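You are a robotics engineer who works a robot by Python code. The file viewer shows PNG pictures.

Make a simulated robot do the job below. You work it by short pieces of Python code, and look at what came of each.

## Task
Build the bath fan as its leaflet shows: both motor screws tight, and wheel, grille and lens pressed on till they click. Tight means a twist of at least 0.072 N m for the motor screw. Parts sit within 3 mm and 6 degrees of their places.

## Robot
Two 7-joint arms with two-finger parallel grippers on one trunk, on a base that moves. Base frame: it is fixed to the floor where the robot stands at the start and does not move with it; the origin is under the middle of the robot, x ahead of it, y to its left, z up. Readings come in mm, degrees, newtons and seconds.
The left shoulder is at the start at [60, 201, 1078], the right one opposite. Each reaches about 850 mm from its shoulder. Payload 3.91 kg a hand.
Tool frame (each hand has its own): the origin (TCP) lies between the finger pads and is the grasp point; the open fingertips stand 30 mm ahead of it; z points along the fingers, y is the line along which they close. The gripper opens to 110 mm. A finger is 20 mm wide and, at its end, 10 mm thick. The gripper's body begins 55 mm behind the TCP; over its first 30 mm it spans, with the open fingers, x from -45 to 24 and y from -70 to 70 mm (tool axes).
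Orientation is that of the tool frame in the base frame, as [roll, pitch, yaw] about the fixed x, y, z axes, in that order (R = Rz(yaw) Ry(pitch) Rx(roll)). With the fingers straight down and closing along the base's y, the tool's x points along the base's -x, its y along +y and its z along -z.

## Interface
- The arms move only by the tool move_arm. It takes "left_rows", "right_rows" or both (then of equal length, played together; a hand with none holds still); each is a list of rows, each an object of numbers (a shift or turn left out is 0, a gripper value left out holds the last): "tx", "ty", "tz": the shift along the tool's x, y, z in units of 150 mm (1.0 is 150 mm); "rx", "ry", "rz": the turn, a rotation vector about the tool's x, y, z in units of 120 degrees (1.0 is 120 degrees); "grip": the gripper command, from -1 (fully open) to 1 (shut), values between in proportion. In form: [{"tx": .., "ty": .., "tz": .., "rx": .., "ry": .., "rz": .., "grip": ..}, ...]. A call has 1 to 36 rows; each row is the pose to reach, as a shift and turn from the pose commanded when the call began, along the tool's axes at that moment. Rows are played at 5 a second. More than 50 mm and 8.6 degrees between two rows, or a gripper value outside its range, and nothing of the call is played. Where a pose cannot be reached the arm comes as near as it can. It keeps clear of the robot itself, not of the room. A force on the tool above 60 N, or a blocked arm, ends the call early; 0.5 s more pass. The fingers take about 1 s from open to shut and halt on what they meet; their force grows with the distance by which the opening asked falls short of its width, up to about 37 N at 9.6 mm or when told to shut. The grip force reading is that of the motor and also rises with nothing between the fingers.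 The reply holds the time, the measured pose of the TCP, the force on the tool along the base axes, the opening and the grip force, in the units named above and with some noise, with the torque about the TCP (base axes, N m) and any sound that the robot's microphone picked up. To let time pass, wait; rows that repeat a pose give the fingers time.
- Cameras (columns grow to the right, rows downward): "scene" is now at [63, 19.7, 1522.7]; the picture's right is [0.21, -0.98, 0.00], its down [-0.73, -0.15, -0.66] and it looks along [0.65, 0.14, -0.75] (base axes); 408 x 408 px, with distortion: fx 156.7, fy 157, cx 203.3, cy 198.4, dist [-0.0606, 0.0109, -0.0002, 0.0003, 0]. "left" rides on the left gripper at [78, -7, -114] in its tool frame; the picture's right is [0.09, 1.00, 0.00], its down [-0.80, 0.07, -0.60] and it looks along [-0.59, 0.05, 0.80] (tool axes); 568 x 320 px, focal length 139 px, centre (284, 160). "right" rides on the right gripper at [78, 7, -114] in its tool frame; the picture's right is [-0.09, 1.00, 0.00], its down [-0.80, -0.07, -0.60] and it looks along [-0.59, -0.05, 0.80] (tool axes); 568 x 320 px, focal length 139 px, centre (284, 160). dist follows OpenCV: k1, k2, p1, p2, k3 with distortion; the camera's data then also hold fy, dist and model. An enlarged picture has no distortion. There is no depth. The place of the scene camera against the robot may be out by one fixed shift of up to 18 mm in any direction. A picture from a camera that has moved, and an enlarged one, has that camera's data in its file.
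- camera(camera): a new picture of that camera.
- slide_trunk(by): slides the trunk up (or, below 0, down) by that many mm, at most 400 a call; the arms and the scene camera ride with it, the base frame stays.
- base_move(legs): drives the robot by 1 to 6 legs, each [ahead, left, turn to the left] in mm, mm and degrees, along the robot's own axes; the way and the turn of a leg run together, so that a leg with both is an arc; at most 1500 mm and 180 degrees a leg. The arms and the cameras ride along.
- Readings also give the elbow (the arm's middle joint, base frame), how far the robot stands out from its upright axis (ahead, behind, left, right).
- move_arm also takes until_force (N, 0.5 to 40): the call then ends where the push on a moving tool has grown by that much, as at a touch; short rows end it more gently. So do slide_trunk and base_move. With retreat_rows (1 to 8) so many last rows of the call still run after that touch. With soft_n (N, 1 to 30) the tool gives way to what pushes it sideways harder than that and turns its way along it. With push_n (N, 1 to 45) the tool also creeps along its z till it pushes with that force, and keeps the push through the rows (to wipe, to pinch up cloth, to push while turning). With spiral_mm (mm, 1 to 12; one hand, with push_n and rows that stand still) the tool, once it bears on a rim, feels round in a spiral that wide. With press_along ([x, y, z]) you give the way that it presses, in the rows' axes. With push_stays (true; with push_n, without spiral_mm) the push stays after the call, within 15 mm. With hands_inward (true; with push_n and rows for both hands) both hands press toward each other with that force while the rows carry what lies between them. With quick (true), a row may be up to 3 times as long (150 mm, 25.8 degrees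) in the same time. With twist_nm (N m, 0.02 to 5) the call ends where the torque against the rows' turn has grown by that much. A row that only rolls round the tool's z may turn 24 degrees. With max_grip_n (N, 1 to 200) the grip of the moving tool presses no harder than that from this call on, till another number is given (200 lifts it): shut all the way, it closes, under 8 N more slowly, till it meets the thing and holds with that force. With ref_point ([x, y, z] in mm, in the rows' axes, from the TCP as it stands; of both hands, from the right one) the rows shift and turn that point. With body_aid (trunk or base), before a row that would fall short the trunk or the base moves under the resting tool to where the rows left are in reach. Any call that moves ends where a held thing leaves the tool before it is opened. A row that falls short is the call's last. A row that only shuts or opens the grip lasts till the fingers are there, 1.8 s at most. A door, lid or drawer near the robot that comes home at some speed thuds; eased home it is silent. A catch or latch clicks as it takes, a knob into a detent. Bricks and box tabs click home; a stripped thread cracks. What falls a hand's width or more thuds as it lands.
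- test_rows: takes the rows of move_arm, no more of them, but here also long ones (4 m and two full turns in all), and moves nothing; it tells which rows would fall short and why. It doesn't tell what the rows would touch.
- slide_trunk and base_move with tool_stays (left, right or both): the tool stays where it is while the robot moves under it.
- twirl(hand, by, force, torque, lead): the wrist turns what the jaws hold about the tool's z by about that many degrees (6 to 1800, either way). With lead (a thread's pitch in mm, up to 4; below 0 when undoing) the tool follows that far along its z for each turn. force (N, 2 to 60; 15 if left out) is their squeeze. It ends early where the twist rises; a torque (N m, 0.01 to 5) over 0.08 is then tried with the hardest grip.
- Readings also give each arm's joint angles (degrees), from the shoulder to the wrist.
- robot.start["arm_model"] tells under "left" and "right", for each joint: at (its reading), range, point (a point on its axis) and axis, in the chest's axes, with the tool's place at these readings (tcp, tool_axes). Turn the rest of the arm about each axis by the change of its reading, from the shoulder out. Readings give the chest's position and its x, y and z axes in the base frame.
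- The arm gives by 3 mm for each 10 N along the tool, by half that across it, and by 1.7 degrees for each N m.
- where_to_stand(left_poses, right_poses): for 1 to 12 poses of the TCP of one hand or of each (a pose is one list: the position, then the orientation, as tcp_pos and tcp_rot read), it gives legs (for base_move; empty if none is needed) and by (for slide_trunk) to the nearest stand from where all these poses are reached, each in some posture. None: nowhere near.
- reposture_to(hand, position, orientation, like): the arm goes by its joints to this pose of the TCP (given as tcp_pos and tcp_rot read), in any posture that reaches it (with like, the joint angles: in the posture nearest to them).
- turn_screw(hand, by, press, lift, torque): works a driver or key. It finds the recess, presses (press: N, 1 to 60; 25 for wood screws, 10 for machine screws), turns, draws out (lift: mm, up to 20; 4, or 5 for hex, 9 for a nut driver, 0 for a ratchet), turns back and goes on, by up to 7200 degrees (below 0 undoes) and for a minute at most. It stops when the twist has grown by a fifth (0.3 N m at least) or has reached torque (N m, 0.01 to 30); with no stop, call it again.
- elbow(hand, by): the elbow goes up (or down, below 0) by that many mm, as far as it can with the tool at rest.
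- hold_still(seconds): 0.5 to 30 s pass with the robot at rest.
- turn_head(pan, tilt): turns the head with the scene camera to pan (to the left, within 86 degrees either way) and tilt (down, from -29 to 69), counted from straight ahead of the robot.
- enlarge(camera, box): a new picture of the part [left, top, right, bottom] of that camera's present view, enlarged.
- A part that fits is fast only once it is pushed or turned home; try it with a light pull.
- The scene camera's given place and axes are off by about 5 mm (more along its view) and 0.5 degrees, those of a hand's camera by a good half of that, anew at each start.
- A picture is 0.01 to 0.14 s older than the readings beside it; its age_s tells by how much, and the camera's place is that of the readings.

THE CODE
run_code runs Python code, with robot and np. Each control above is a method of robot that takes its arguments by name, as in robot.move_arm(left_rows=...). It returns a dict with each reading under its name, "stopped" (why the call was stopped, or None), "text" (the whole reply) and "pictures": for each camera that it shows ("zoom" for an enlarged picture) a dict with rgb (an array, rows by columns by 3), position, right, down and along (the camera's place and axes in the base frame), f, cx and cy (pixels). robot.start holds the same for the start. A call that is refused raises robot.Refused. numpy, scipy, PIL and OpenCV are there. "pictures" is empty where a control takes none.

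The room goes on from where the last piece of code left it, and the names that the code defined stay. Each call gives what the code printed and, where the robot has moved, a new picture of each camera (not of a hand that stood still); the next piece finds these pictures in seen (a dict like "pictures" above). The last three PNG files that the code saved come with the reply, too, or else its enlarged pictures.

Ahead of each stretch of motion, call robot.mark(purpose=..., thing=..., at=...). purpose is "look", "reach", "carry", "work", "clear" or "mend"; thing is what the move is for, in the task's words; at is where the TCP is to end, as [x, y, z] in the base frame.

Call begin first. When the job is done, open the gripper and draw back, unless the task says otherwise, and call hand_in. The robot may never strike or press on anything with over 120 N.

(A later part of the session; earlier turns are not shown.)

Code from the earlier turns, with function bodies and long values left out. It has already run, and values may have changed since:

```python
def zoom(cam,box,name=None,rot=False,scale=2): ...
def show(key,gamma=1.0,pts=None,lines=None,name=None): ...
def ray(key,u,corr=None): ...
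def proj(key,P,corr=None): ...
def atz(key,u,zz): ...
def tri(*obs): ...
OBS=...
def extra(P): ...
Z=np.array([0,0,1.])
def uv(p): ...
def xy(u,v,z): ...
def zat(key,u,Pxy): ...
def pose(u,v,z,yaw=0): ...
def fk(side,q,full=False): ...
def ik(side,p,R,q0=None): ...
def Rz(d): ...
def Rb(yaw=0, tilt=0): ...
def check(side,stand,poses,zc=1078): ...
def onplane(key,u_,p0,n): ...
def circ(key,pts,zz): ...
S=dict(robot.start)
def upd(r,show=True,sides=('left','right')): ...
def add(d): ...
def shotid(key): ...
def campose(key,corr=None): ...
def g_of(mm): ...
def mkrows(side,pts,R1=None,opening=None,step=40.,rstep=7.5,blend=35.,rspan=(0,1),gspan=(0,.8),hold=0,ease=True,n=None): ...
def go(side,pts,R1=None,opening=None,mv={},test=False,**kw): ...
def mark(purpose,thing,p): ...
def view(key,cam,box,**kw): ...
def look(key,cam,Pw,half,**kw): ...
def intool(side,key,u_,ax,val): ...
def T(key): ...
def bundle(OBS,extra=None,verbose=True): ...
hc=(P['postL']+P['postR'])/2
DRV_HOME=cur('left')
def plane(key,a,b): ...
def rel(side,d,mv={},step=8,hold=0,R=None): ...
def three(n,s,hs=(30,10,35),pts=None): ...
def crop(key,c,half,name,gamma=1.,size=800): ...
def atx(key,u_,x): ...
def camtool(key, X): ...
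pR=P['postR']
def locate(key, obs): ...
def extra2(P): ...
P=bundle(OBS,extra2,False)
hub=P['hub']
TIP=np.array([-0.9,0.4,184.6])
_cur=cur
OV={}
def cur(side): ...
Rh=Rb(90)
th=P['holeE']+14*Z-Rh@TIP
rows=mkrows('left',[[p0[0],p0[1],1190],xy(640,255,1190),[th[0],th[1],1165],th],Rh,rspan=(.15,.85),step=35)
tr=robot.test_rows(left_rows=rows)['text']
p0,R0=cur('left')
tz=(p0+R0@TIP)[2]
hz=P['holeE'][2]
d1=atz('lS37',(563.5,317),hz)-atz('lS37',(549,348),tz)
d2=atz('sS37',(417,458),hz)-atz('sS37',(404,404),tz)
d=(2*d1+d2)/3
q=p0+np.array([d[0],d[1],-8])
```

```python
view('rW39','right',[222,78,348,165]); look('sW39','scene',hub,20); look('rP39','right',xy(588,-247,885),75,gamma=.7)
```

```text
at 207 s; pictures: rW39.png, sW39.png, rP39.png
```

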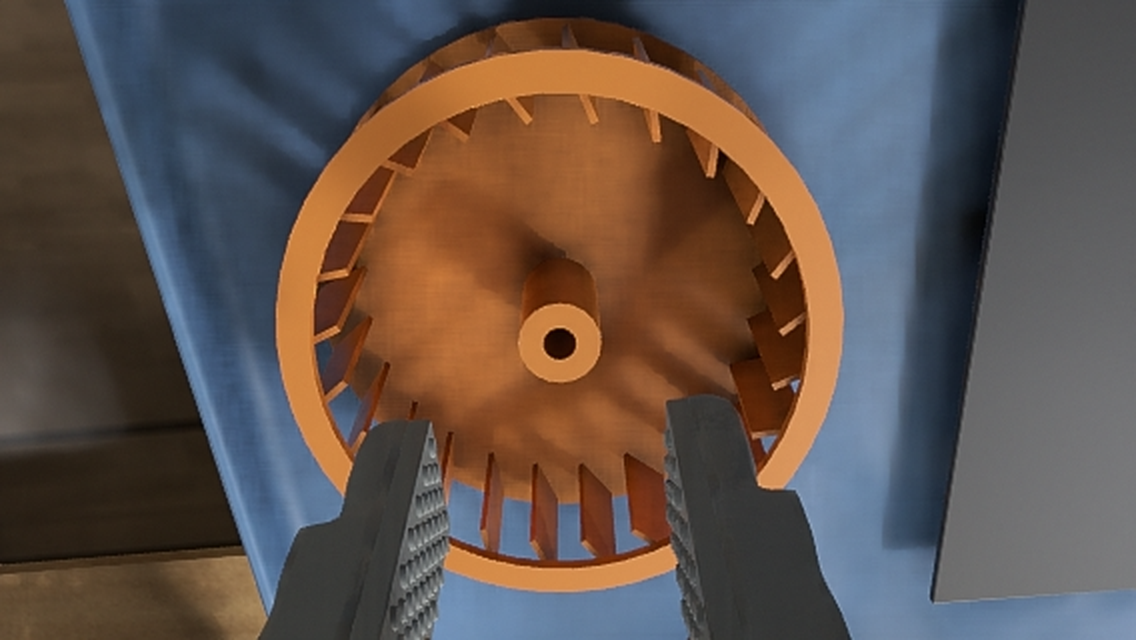

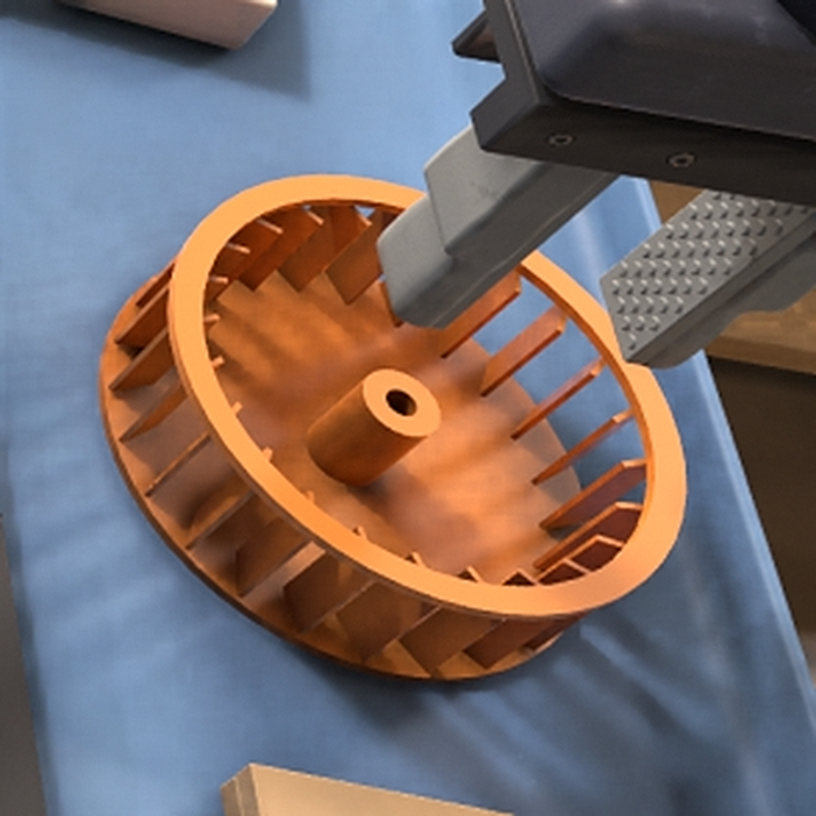

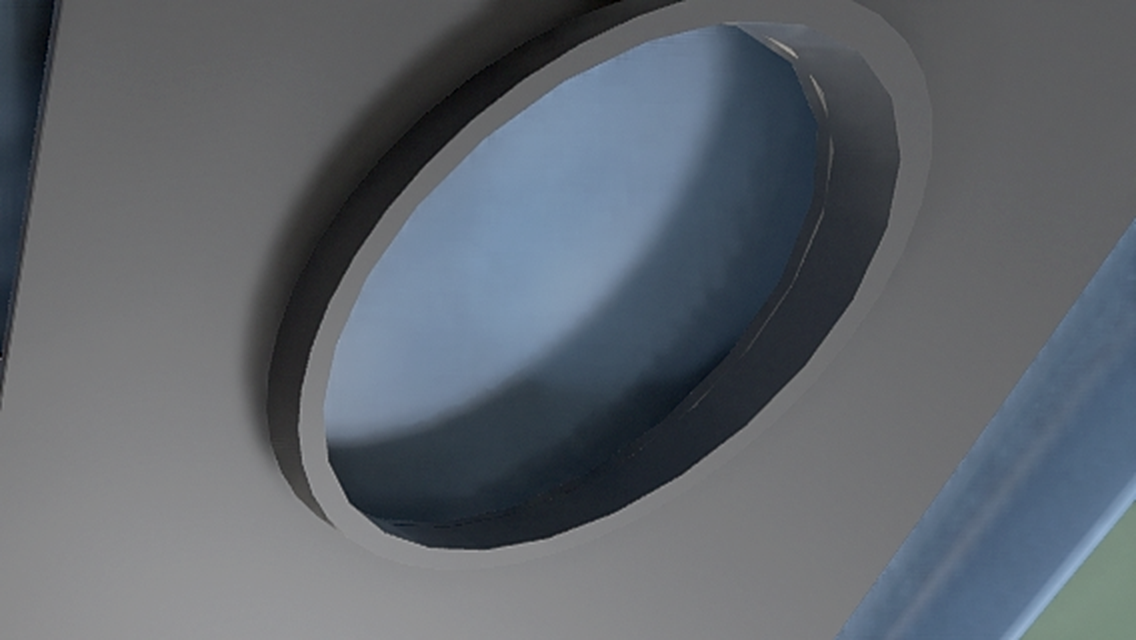

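```python
add({'hub':[('rW39',(560,343)),('sW39',(402,402))],'pFR':[('rW39',(935,602))],'sbFL':[('sW39',(250,763))]})
P=bundle(OBS,extra2,False); hub=P['hub']; print(uv(hub),tri(*OBS['hub'])[1],'base',zat('sW39',(345,451),hub))
print('hub dia',np.linalg.norm(atz('rW39',(518,343),hub[2])-atz('rW39',(602,343),hub[2])),'bore',np.linalg.norm(atz('rW39',(543,343),hub[2])-atz('rW39',(577,343),hub[2])))
h=camtool('rW39',hub); pr,Rr0=cur('right'); print(h,Rr0.T@(hub-pr))
pl,Rl0=cur('left')
mark('clear','electric driver',xy(520,400,1150))
upd(robot.move_arm(left_rows=[{'tz':0.5/150,'grip':g_of(75)}]),sides=('left',))
pl,Rl0=cur('left')
Lr=mkrows('left',[[pl[0],pl[1],1165],xy(520,400,1150)],Rb(0),110,rspan=(.3,1),gspan=(.4,1),blend=25)
tw=pr+Rr0@(h-np.array([-0.5,0,0])); tw[2]=904
Rr=mkrows('right',[[tw[0],tw[1],945],tw],None,step=15)
Rr=[{'tx':0.} for _ in range(len(Lr)-len(Rr))]+Rr
mark('reach','wheel',tw)
upd(robot.move_arm(left_rows=Lr,right_rows=Rr))
upd(robot.move_arm(right_rows=[{'grip':1}],max_grip_n=200),sides=('right',))
WPICK=cur('right'); view('rW40','right',[222,95,348,175])
```

```text
[ 601.8 -428.6  894.3] [0.1, 0.1, 0.1, 0.1, 0.1, 0.1, 0.1] base (array([ 718.5, -172. ,  868.1]), np.float64(0.08757279981552622))
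hub dia 16.23966816571591 bore 6.57319901705412
[ 0.8  0.9 77.1] [ 0.4  1.5 77.6]
t 208.6 stopped: None | left joints allow a turn about the tool's z of: [270.0, -120.0] / stops so far: 1
   left uv [ 740.9  260.9 1049.3] rot [179.8, 0.4, -68.3] F [0.0, 0.4, -0.7] M [-0.02, 0.0, -0.01] open 74.8 gf 0.0
t 213.6 stopped: None | left joints allow a turn about the tool's z of: [140.0, -200.0] / right joints allow a turn about the tool's z of: [240.0, -190.0] / stops so far: 1
   left uv [ 520.7  400.3 1148.3] rot [-179.9, 0.2, -157.9] F [-0.3, -0.8, -0.7] M [0.02, -0.04, -0.01] open 110.1 gf 0.1
   right uv [ 601.5 -428.5  903.8] rot [179.9, 0.1, -158.0] F [0.1, 0.6, -0.3] M [0.0, -0.01, -0.01] open 34.1 gf 0.1
t 214.4 stopped: None | right joints allow a turn about the tool's z of: [240.0, -190.0] / stops so far: 1
   right uv [ 601.4 -428.4  904.2] rot [-180.0, 0.1, -158.0] F [-0.2, -0.6, 1.7] M [-0.03, -0.06, -0.01] open 14.9 gf 37.4
at 214 s; pictures: scene, right, left, rW40.png
```

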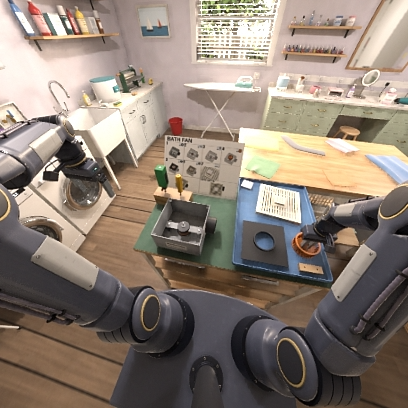

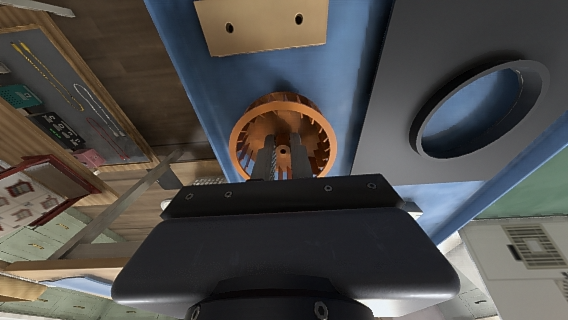

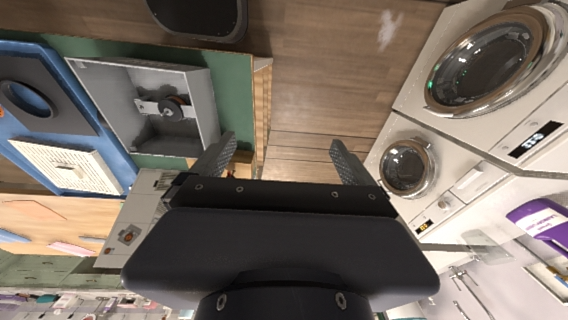

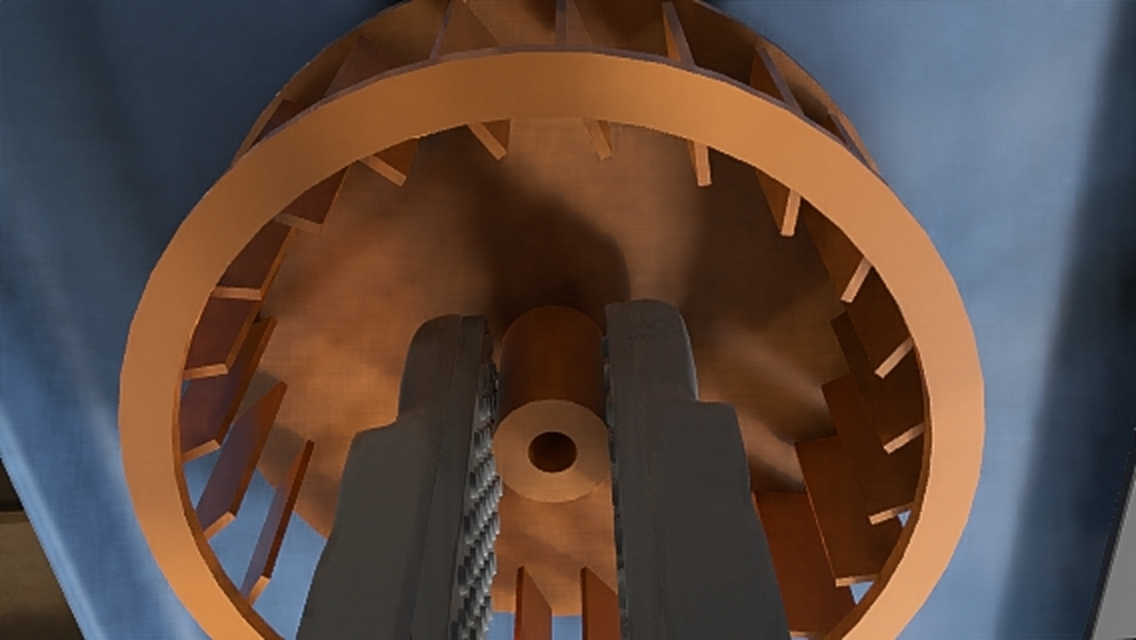

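```python
BORE=atz(T('rW40'),(553,452),9.8); print(BORE,uv(WPICK[0]))
look('sH41','scene',hc+[0,0,30],38); look('lH41','left',hc+[0,0,40],80,gamma=.8)
```

```text
[-1.2  0.2  9.8] [ 601.7 -428.1  903.9]
at 214 s; pictures: sH41.png, lH41.png
```

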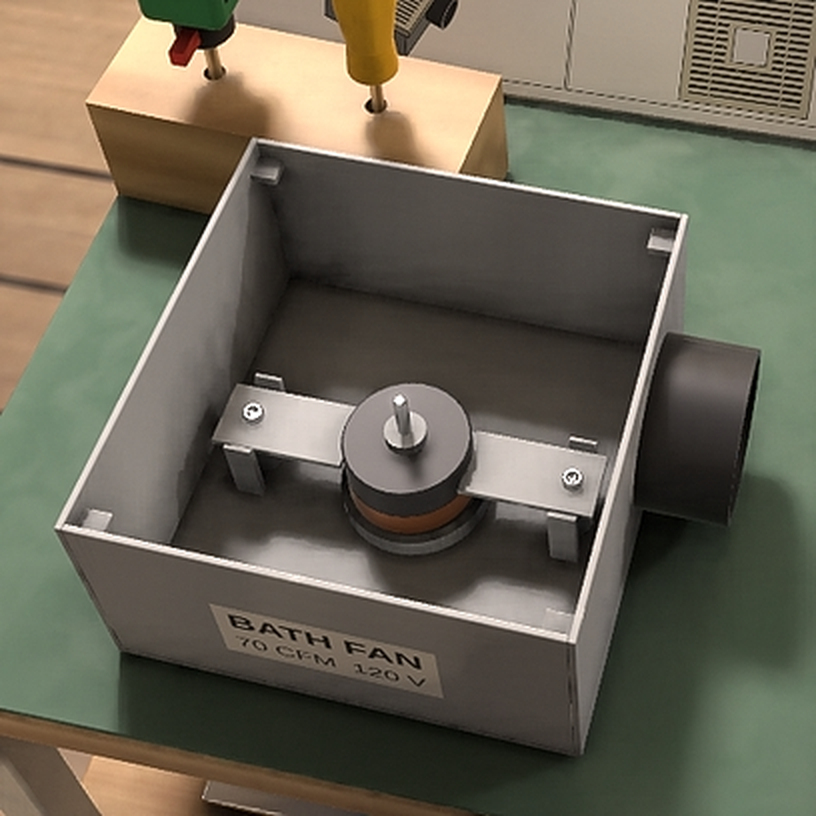

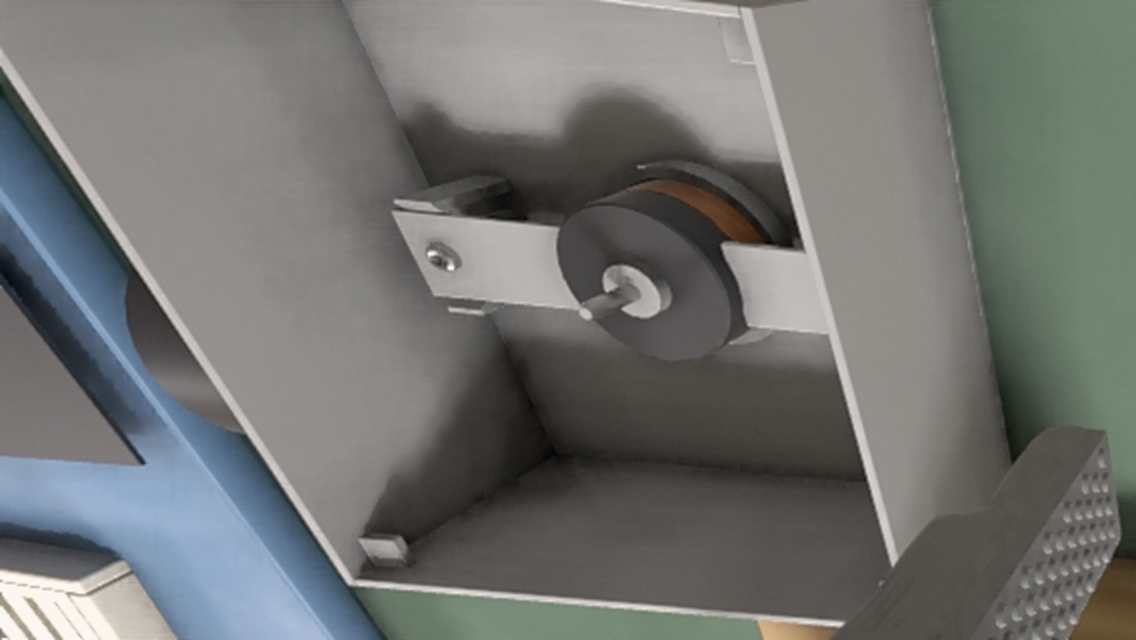

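```python
add({'Nshaft':[('sH41',(400,400)),('lH41',(585.5,314)),('sH37',(397.5,390))],'NsR':[('sH41',(572,477.5)),('lH41',(437.5,259.5)),('sH37',(580.5,470))],
'NNL':[('sH41',(54,529)),('lH41',(750,8)),('sH37',(33,526))],'NFR':[('sH41',(688,214)),('lH41',(350,586)),('sH37',(703,194))],
'blkNL':[('sH41',(85,104)),('sH37',(65,74))],'blkFR':[('sH41',(502,74)),('sH37',(507,44))],'pFL':[('lH41',(145,464))]})
P=bundle(OBS,extra2,False)
for k in ['Nshaft','shaftH','NsR','postR','NNL','hNL','NFR','hFR']: print(k,uv(P[k]),tri(*OBS[k])[1])
sh=P['Nshaft']; tw=sh-Rb(0)@BORE; p0,R0=cur('right')
mark('carry','wheel',[tw[0],tw[1],953])
go('right',[p0+[0,0,75],xy(585,-130,1040),[tw[0],tw[1],1040],[tw[0],tw[1],988]],Rb(0))
view('rW42','right',[180,0,390,175],gamma=.8); look('sH42','scene',hc+[0,0,30],38); look('lH42','left',hc+[0,0,40],80,gamma=.8)
```

```text
Nshaft [574.6 115.8 935. ] [0.2, 0.1, 0.3]
shaftH [577.2 112.5 935.3] [0.3, 0.3, 0.7, 0.2, 0.3, 0.4]
NsR [573.   43.1 901.3] [0.3, 0.1, 0.2]
postR [577.2  39.9 894.4] [0.1, 0.1, 0.1, 0.1, 0.3, 0.4]
NNL [477.5 216.8 964.1] [0.2, 0.0, 0.2]
hNL [477.9 211.4 964.6] [0.5, 0.4, 0.4, 0.4, 0.1, 0.5, 0.0, 0.3]
NFR [672.4  13.2 964.6] [0.1, 0.4, 0.5]
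hFR [677.1  12.3 964.8] [0.3, 0.4, 0.4, 0.5, 0.3, 0.2, 0.5, 0.3, 0.4, 0.1]
t 219.4 stopped: None | right joints allow a turn about the tool's z of: [150.0, -250.0] / stops so far: 1
   right uv [572.9 113.2 988.7] rot [-180.0, 0.1, -158.0] F [1.5, 0.9, -0.7] M [0.01, -0.04, 0.0] open 14.9 gf 37.3
at 219 s; pictures: scene, right, rW42.png, sH42.png, lH42.png
```

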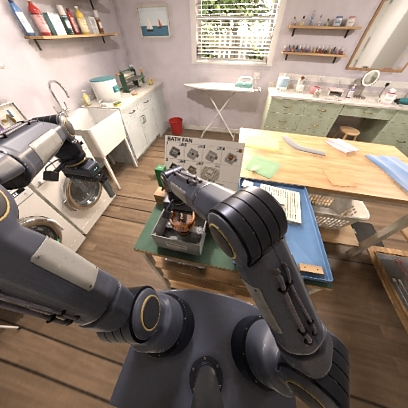

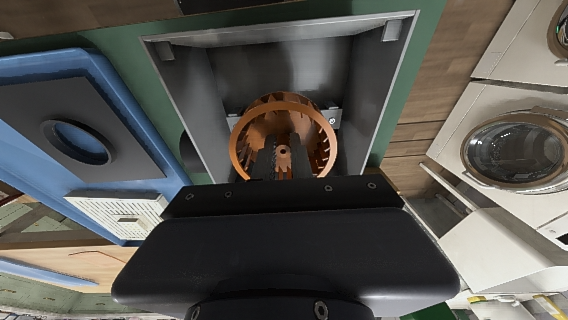

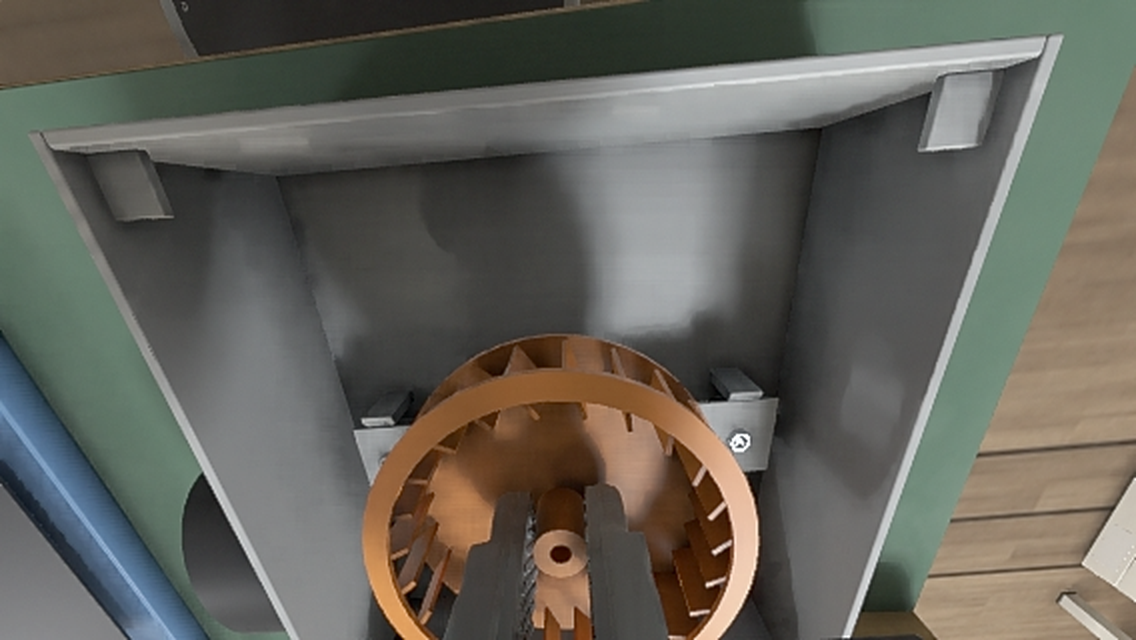

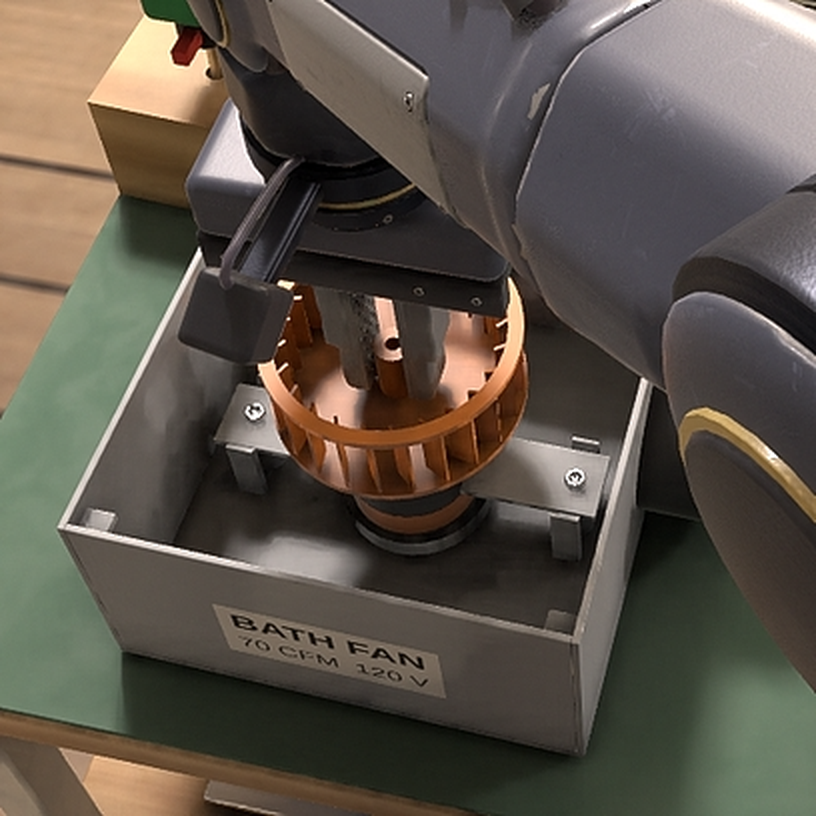

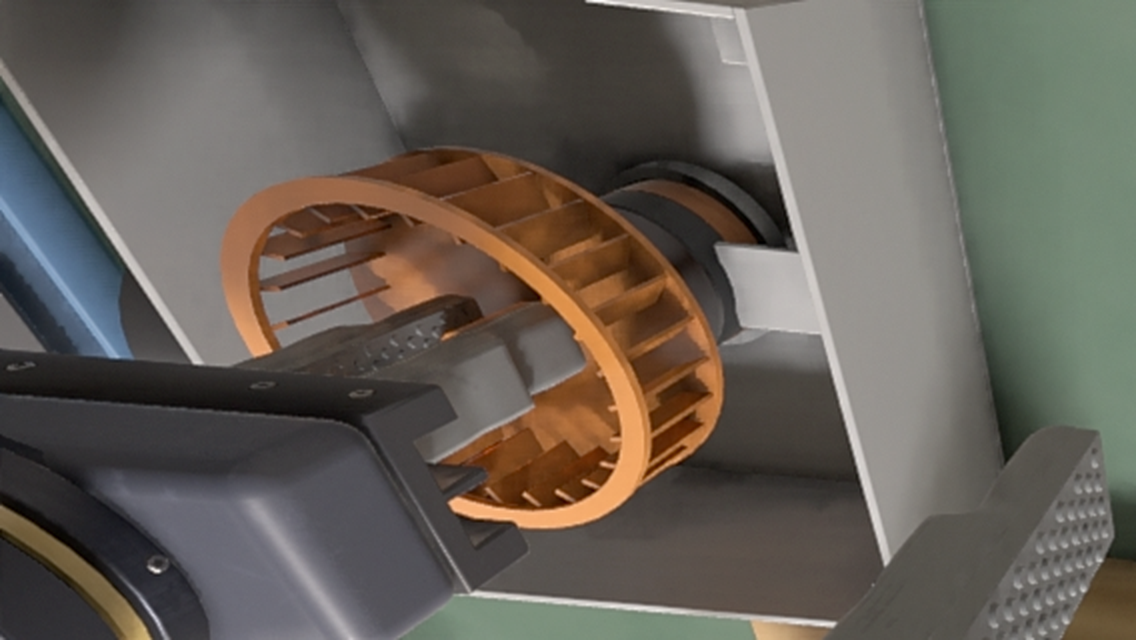

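```python
add({'NNL':[('rW42',(1063,34)),('sH42',(57,529)),('lH42',(742,9))],'NNR':[('rW42',(28,132)),('sH42',(579,644)),('sH41',(576,644)),('sH37',(585,648))],
'NsL':[('rW42',(740.5,442.5)),('sH42',(255,410)),('sH41',(252.5,410.5)),('sH37',(241.5,402))],'NsR':[('sH42',(575,477))],
'NFL':[('sH41',(253,139)),('sH37',(243,113))],
'bore42':[('rW42',(560.5,554)),('sH42',(392.5,344))],'blkNL':[('sH42',(87,103))]})
def extra3(P):
    g=['NNL','NNR','NFR','NFL','hNL']; m=np.mean([P[k][2] for k in g])
    return extra2(P)+[(P[k][2]-m)/0.3 for k in g]+[(P['NsL'][2]-P['NsR'][2])/0.5]
P=bundle(OBS,extra3,False)
for k in ['Nshaft','bore42','NsL','NsR','NNL','NNR','NFR','NFL']: print(k,uv(P[k]),tri(*OBS[k])[1])
print('shaft in tool',camtool('rW42',P['Nshaft']),'mid screws',camtool('rW42',(P['NsL']+P['NsR'])/2),'bore',camtool('rW42',P['bore42']),atz(T('rW42'),(560.5,554),9.8))
print('ring',circ(T('rW40'),[(119,420),(560,53),(985,410),(200,205),(900,200),(175,610),(945,560)],3.5))
print('disc',circ(T('rW42'),[(560,335),(480,352),(640,352),(440,385),(680,390)],37))
```

```text
Nshaft [574.7 115.8 935.2] [0.2, 0.1, 0.2]
bore42 [573.5 114.8 978.4] [0.2, 0.2]
NsL [576.4 186.7 901.4] [0.1, 0.4, 0.2, 0.6]
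NsR [573.   43.  901.3] [0.3, 0.1, 0.2, 0.2]
NNL [477.5 216.8 964.5] [0.1, 0.0, 0.2, 0.1, 0.0, 0.0]
NNR [473.   17.2 964.6] [0.1, 0.1, 0.1, 0.2]
NFR [672.4  13.1 964.6] [0.1, 0.4, 0.5]
NFL [675.7 211.5 964.6] [0.0, 0.0]
shaft in tool [-2.2  1.  53. ] mid screws [-2.2  0.  86.8] bore [-1.1  0.   9.8] [-1.1  0.   9.8]
ring (array([-4.4, -0.6,  3.5]), np.float64(107.7), 0.5)
disc (array([ 3. , -0.2, 37. ]), np.float64(96.7), 0.38)
at 219 s; pictures: none, as the robot has not moved
```

```python
p0,R0=cur('right'); q=p0+R0@np.array([-1.0,0.7,6])
go('right',[q,[q[0],q[1],950]],None,step=4,blend=2,ease=False,mv=dict(until_force=4))
look('sH43','scene',hc+[0,0,30],38); look('lH43','left',hc+[0,0,40],80,gamma=.8)
```

```text
t 222.2 stopped: stopped in row 10 (right hand): the force on the tool changed by as much as was asked; the commanded pose now lies on the row's line, as far along as the tool got | right joints allow a turn about the tool's z of: [150.0, -250.0] / heard: snap / stops so far: 1 / stopped in row 10 (right hand): the force on the tool changed by as much as was asked; the commanded pose now lies on the row's line, as far along as the tool got
   right uv [573.9 114.6 953.1] rot [-180.0, 0.1, -158.0] F [-1.7, 1.3, -2.6] M [0.03, 0.02, -0.03] open 14.9 gf 37.4
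at 222 s; pictures: scene, right, sH43.png, lH43.png
```

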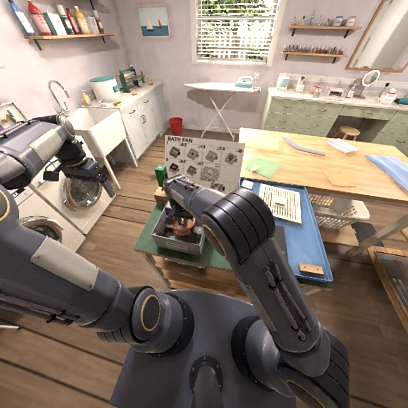

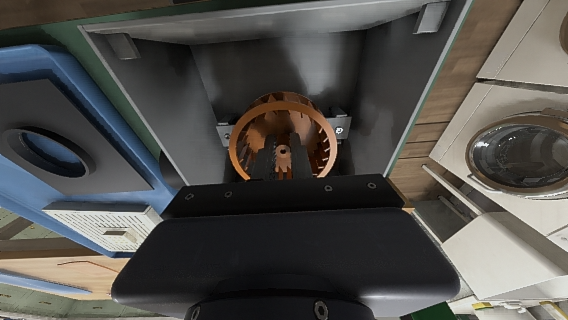

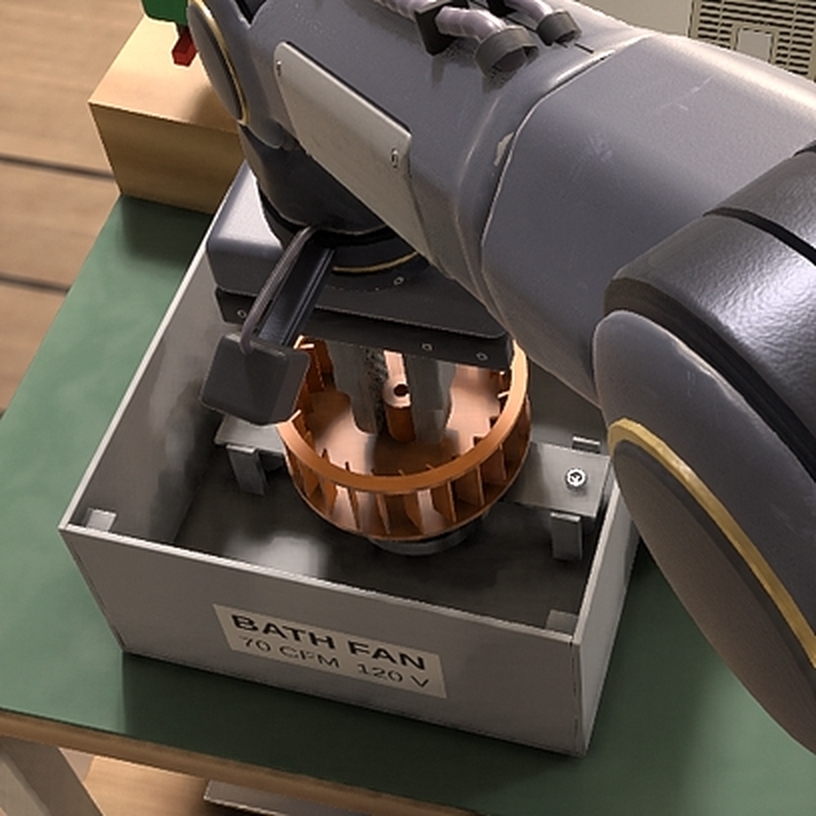

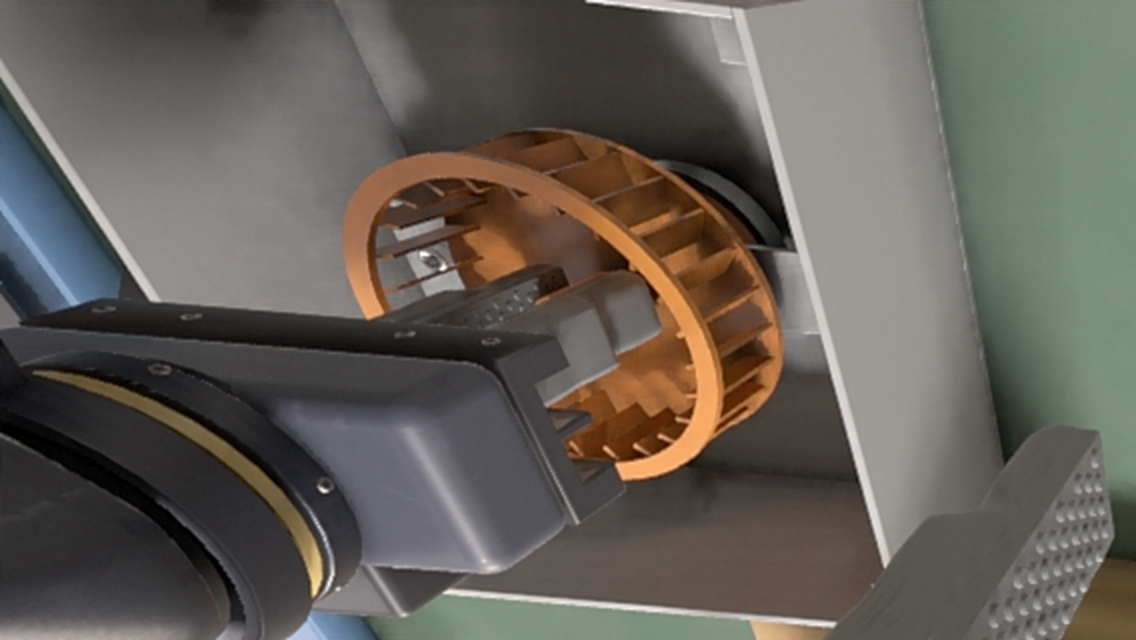

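```python
mark('work','wheel',cur('right')[0])
upd(robot.move_arm(right_rows=[{'tz':2.5/150},{'tz':5/150},{'tz':5/150},{'tz':5/150}]),sides=('right',))
upd(robot.move_arm(right_rows=[{'tz':-3/150},{'tz':-5.6/150},{'tz':-5.6/150},{'tz':-5.6/150}]),sides=('right',))
```

```text
t 223.0 stopped: None | right joints allow a turn about the tool's z of: [150.0, -250.0] / stops so far: 1
   right uv [573.9 114.6 953. ] rot [-180.0, 0.1, -158.0] F [-2.6, -0.3, 7.9] M [-0.05, 0.03, 0.02] open 14.9 gf 37.2
t 223.9 stopped: None | right joints allow a turn about the tool's z of: [150.0, -250.0] / stops so far: 1
   right uv [573.9 114.6 953.1] rot [-180.0, 0.1, -158.0] F [-1.9, 0.9, -5.8] M [0.05, -0.03, -0.02] open 14.9 gf 36.4
at 224 s; pictures: scene
```

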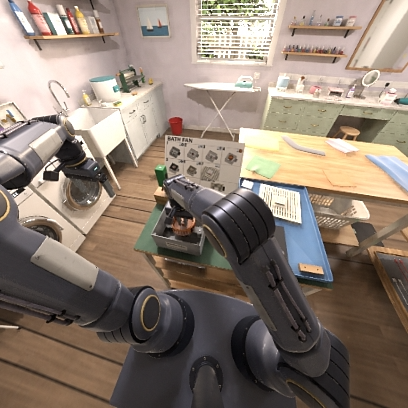

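```python
p0,R0=cur('right')
mark('clear','wheel',[p0[0],p0[1],1030])
upd(robot.move_arm(right_rows=[{'tz':1.6/150,'grip':g_of(34)}]),sides=('right',))
pc=(P['pNL']+P['pNR']+P['pFL']+P['pFR'])/4; print(uv(pc),[uv(P[k]) for k in('pNL','pNR','pFL','pFR')])
p0,R0=cur('right')
mark('reach','inlet plate',[pc[0],pc[1],911])
go('right',[[p0[0],p0[1],1035],xy(585,-200,1025),[pc[0],pc[1],950]],Rb(0),110,gspan=(.2,1),hold=1)
view('rP44','right',[150,0,420,180],gamma=.7); look('sP44','scene',pc,36,gamma=.8); look('sH44','scene',hc+[0,0,30],38)
```

```text
t 224.7 stopped: None | right joints allow a turn about the tool's z of: [150.0, -250.0] / stops so far: 1
   right uv [573.3 115.2 953.9] rot [-180.0, 0.1, -158.0] F [0.0, 0.5, 0.4] M [0.01, -0.02, -0.01] open 33.8 gf 0.0
[ 587.7 -247.2  878.3] [array([ 492.3, -151.4,  877.9]), array([ 492.1, -343.2,  877.8]), array([ 683.5, -151.6,  877.8]), array([ 682.8, -342.7,  879.6])]
t 227.9 stopped: None | right joints allow a turn about the tool's z of: [220.0, -210.0] / stops so far: 1
   right uv [ 588.7 -247.3  949.8] rot [179.7, 0.0, -157.9] F [0.4, 0.2, 1.2] M [0.0, 0.03, 0.03] open 109.9 gf 0.1
at 228 s; pictures: scene, right, rP44.png, sP44.png, sH44.png
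```

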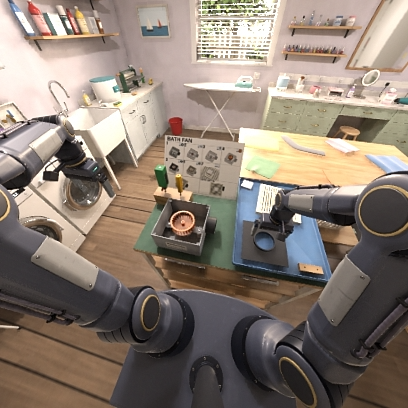

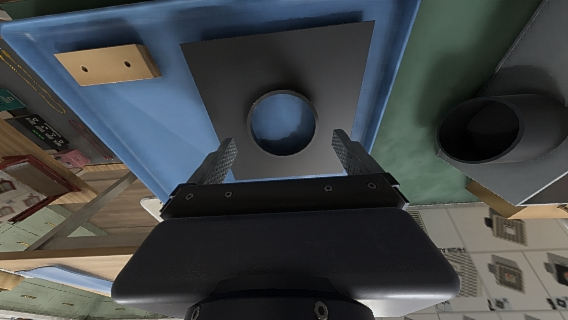

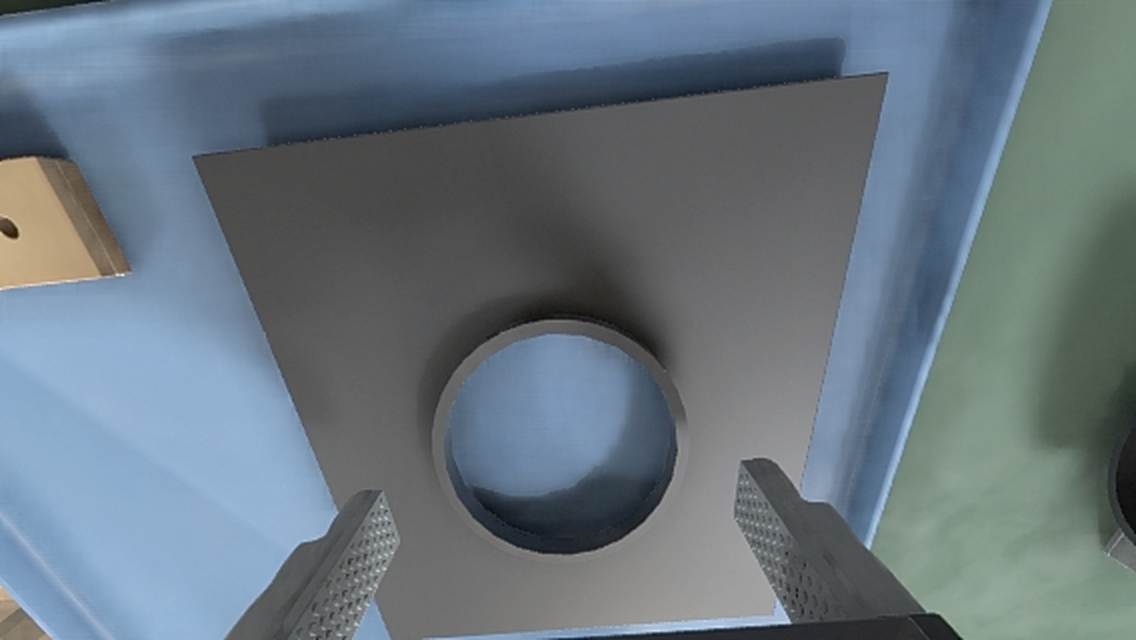

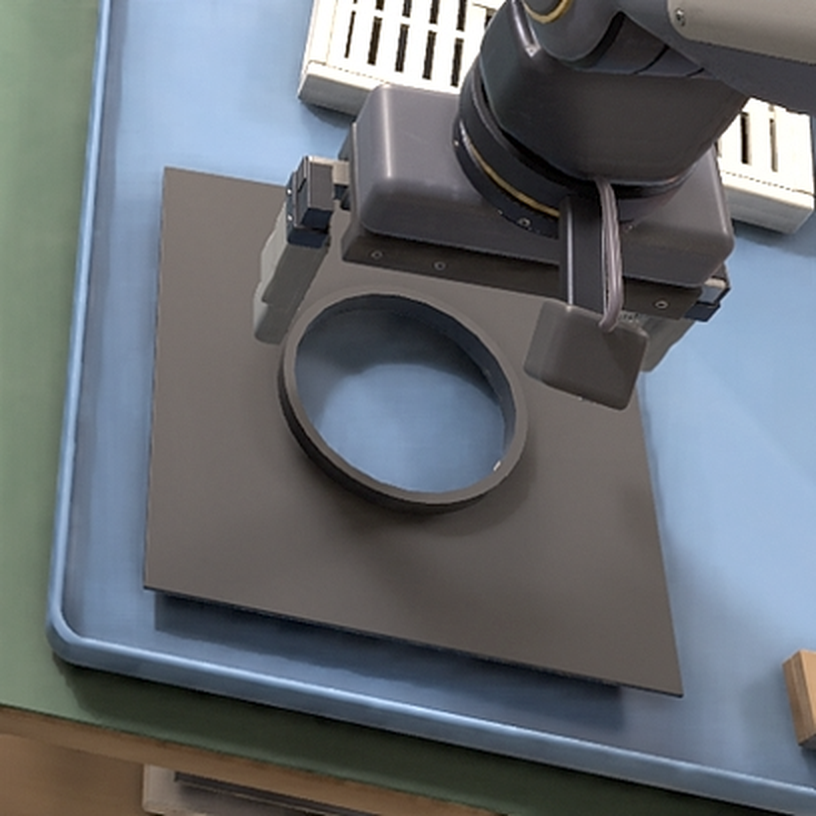

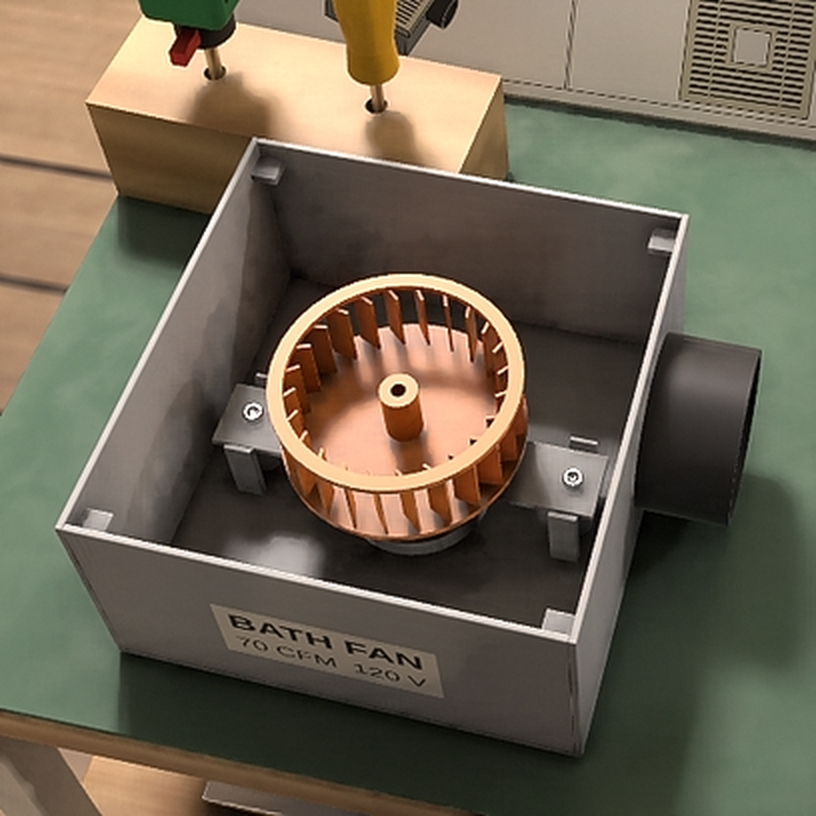

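```python
view('sL45','scene',[163,133,243,200]); view('sL45b','scene',[165,158,187,180]); look('rP45','right',pc,42,gamma=.4)
```

```text
at 228 s; pictures: sL45.png, sL45b.png, rP45.png
```

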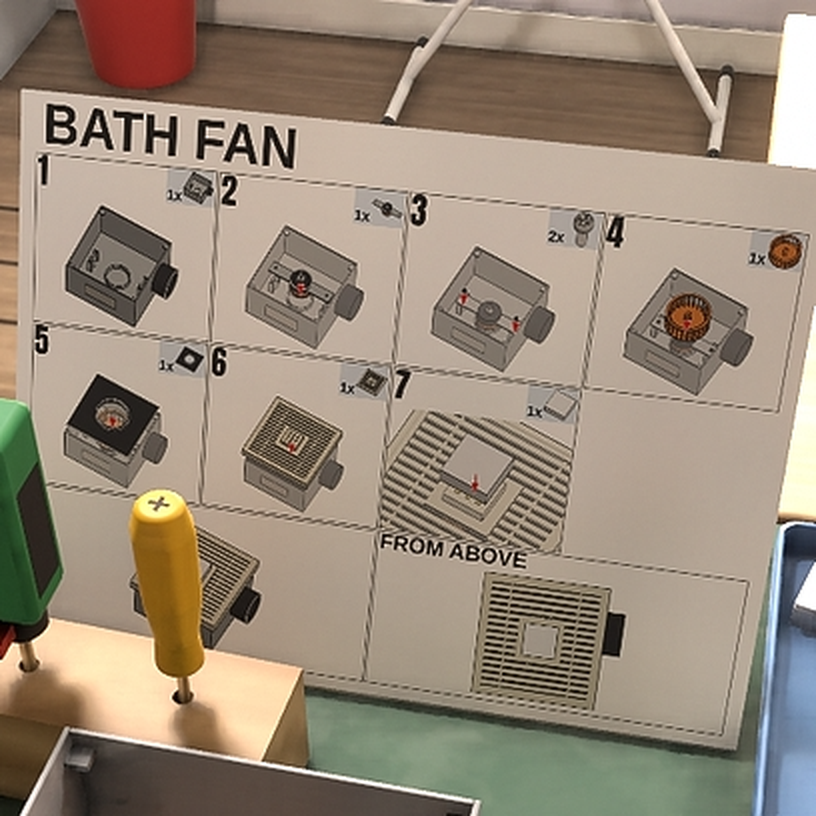

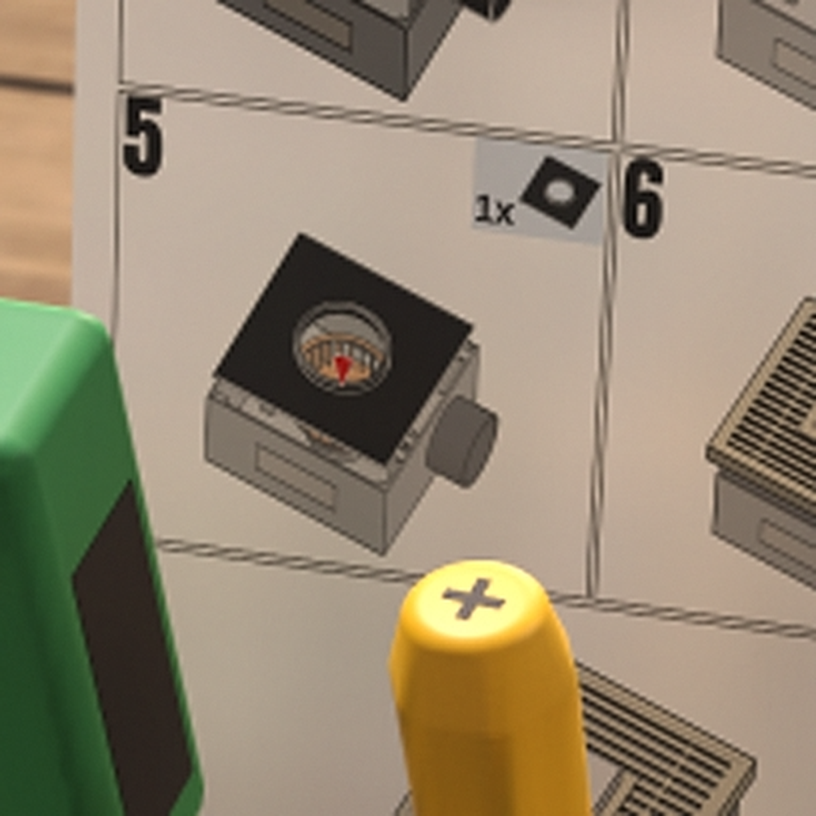

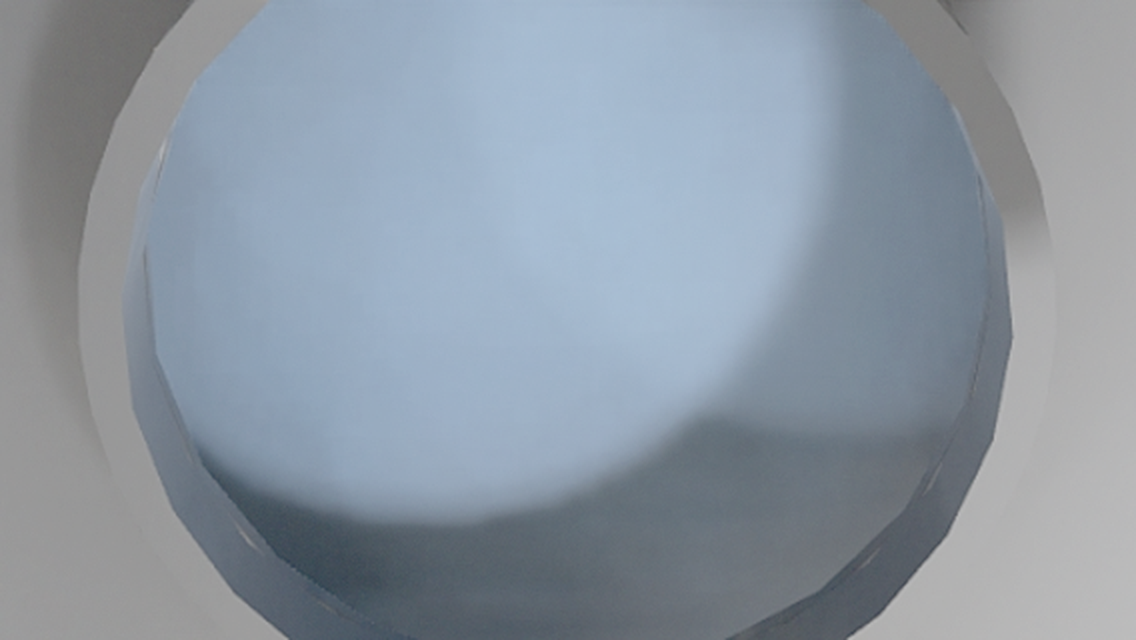

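```python
add({'pNL':[('rP44',(888,72)),('sP44',(143,586))],'pNR':[('rP44',(192,157)),('sP44',(684,694))],'pFL':[('rP44',(773,614)),('sP44',(164,167))],
'NNL':[('sH44',(54,529))],'NNR':[('sH44',(577,643))],'NFR':[('sH44',(689,213))],'NFL':[('sH44',(253,138))]})
P=bundle(OBS,extra3,False)
for zz in (884,888,892):
    a=circ('rP45',[(122,300),(196,83),(920,55),(1013,335),(993,440),(173,510)],zz); b=circ('sP44',[(296,360),(375,293),(514,410),(430,492)],zz); c=circ('rP44',[(432,440),(555,319),(690,440),(565,563)],zz)
    print(zz,uv(a[0]),a[1:],uv(b[0]),b[1:],uv(c[0]),c[1:])
pc=(P['pNR']+P['pFL'])/2; print(uv(pc)); pt=[camtool('rP44',P[k]) for k in('pNL','pNR','pFL')]; print(pt,camtool('rP44',pc))
l=tri(('rW42',(919,152)),('sH42',(116,513)),('lH42',(722,63))); print('ledge',uv(l[0]),l[1])
print(uv(cur('right')[0]),uv(cur('right')[1][:,2]*100))
```

```text
884 [ 590.5 -247.4  884. ] (np.float64(88.5), 0.08) [ 590.7 -248.9  884. ] (np.float64(85.7), 0.29) [ 590.3 -247.3  884. ] (np.float64(97.0), 0.04)
888 [ 588.8 -247.2  888. ] (np.float64(86.5), 0.07) [ 588.5 -247.7  888. ] (np.float64(85.2), 0.29) [ 588.6 -247.1  888. ] (np.float64(94.8), 0.04)
892 [ 587. -247.  892.] (np.float64(84.5), 0.07) [ 586.2 -246.4  892. ] (np.float64(84.7), 0.29) [ 586.8 -246.9  892. ] (np.float64(92.6), 0.04)
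[ 587.8 -247.3  877.8]
[array([97.6, 95.7, 71. ]), array([ 97.6, -96.2,  70.1]), array([-93.6,  95.6,  71.2])] [ 2.  -0.3 70.7]
ledge [492.2 201.4 954.9] [0.6, 0.7, 0.2]
[ 589.2 -247.2  949.2] [  -0.     0.5 -100. ]
at 228 s; pictures: none, as the robot has not moved
```

```python
go('right',[xy(587.6,-247.3,911.0)],Rb(0),step=12)
if abs(S['right_force'][2])<3:
    upd(robot.move_arm(right_rows=[{'grip':1}]),sides=('right',))
PPICK=cur('right'); print(uv(PPICK[0]))
view('rP46','right',[140,0,430,185],gamma=.7); look('sP46','scene',pc,36,gamma=.8)
```

```text
t 229.5 stopped: None | right joints allow a turn about the tool's z of: [220.0, -220.0] / stops so far: 1
   right uv [ 587.  -247.5  911.8] rot [-179.7, 0.1, -157.8] F [1.0, 0.6, 0.9] M [-0.01, 0.01, 0.01] open 109.9 gf 0.0
t 230.8 stopped: None | right joints allow a turn about the tool's z of: [220.0, -220.0] / stops so far: 1
   right uv [ 587.4 -247.9  913.4] rot [-179.7, 0.0, -157.8] F [0.2, 0.2, 1.6] M [0.0, -0.1, -0.04] open 92.8 gf 36.7
[ 587.5 -247.6  912.6]
at 231 s; pictures: scene, right, rP46.png, sP46.png
```

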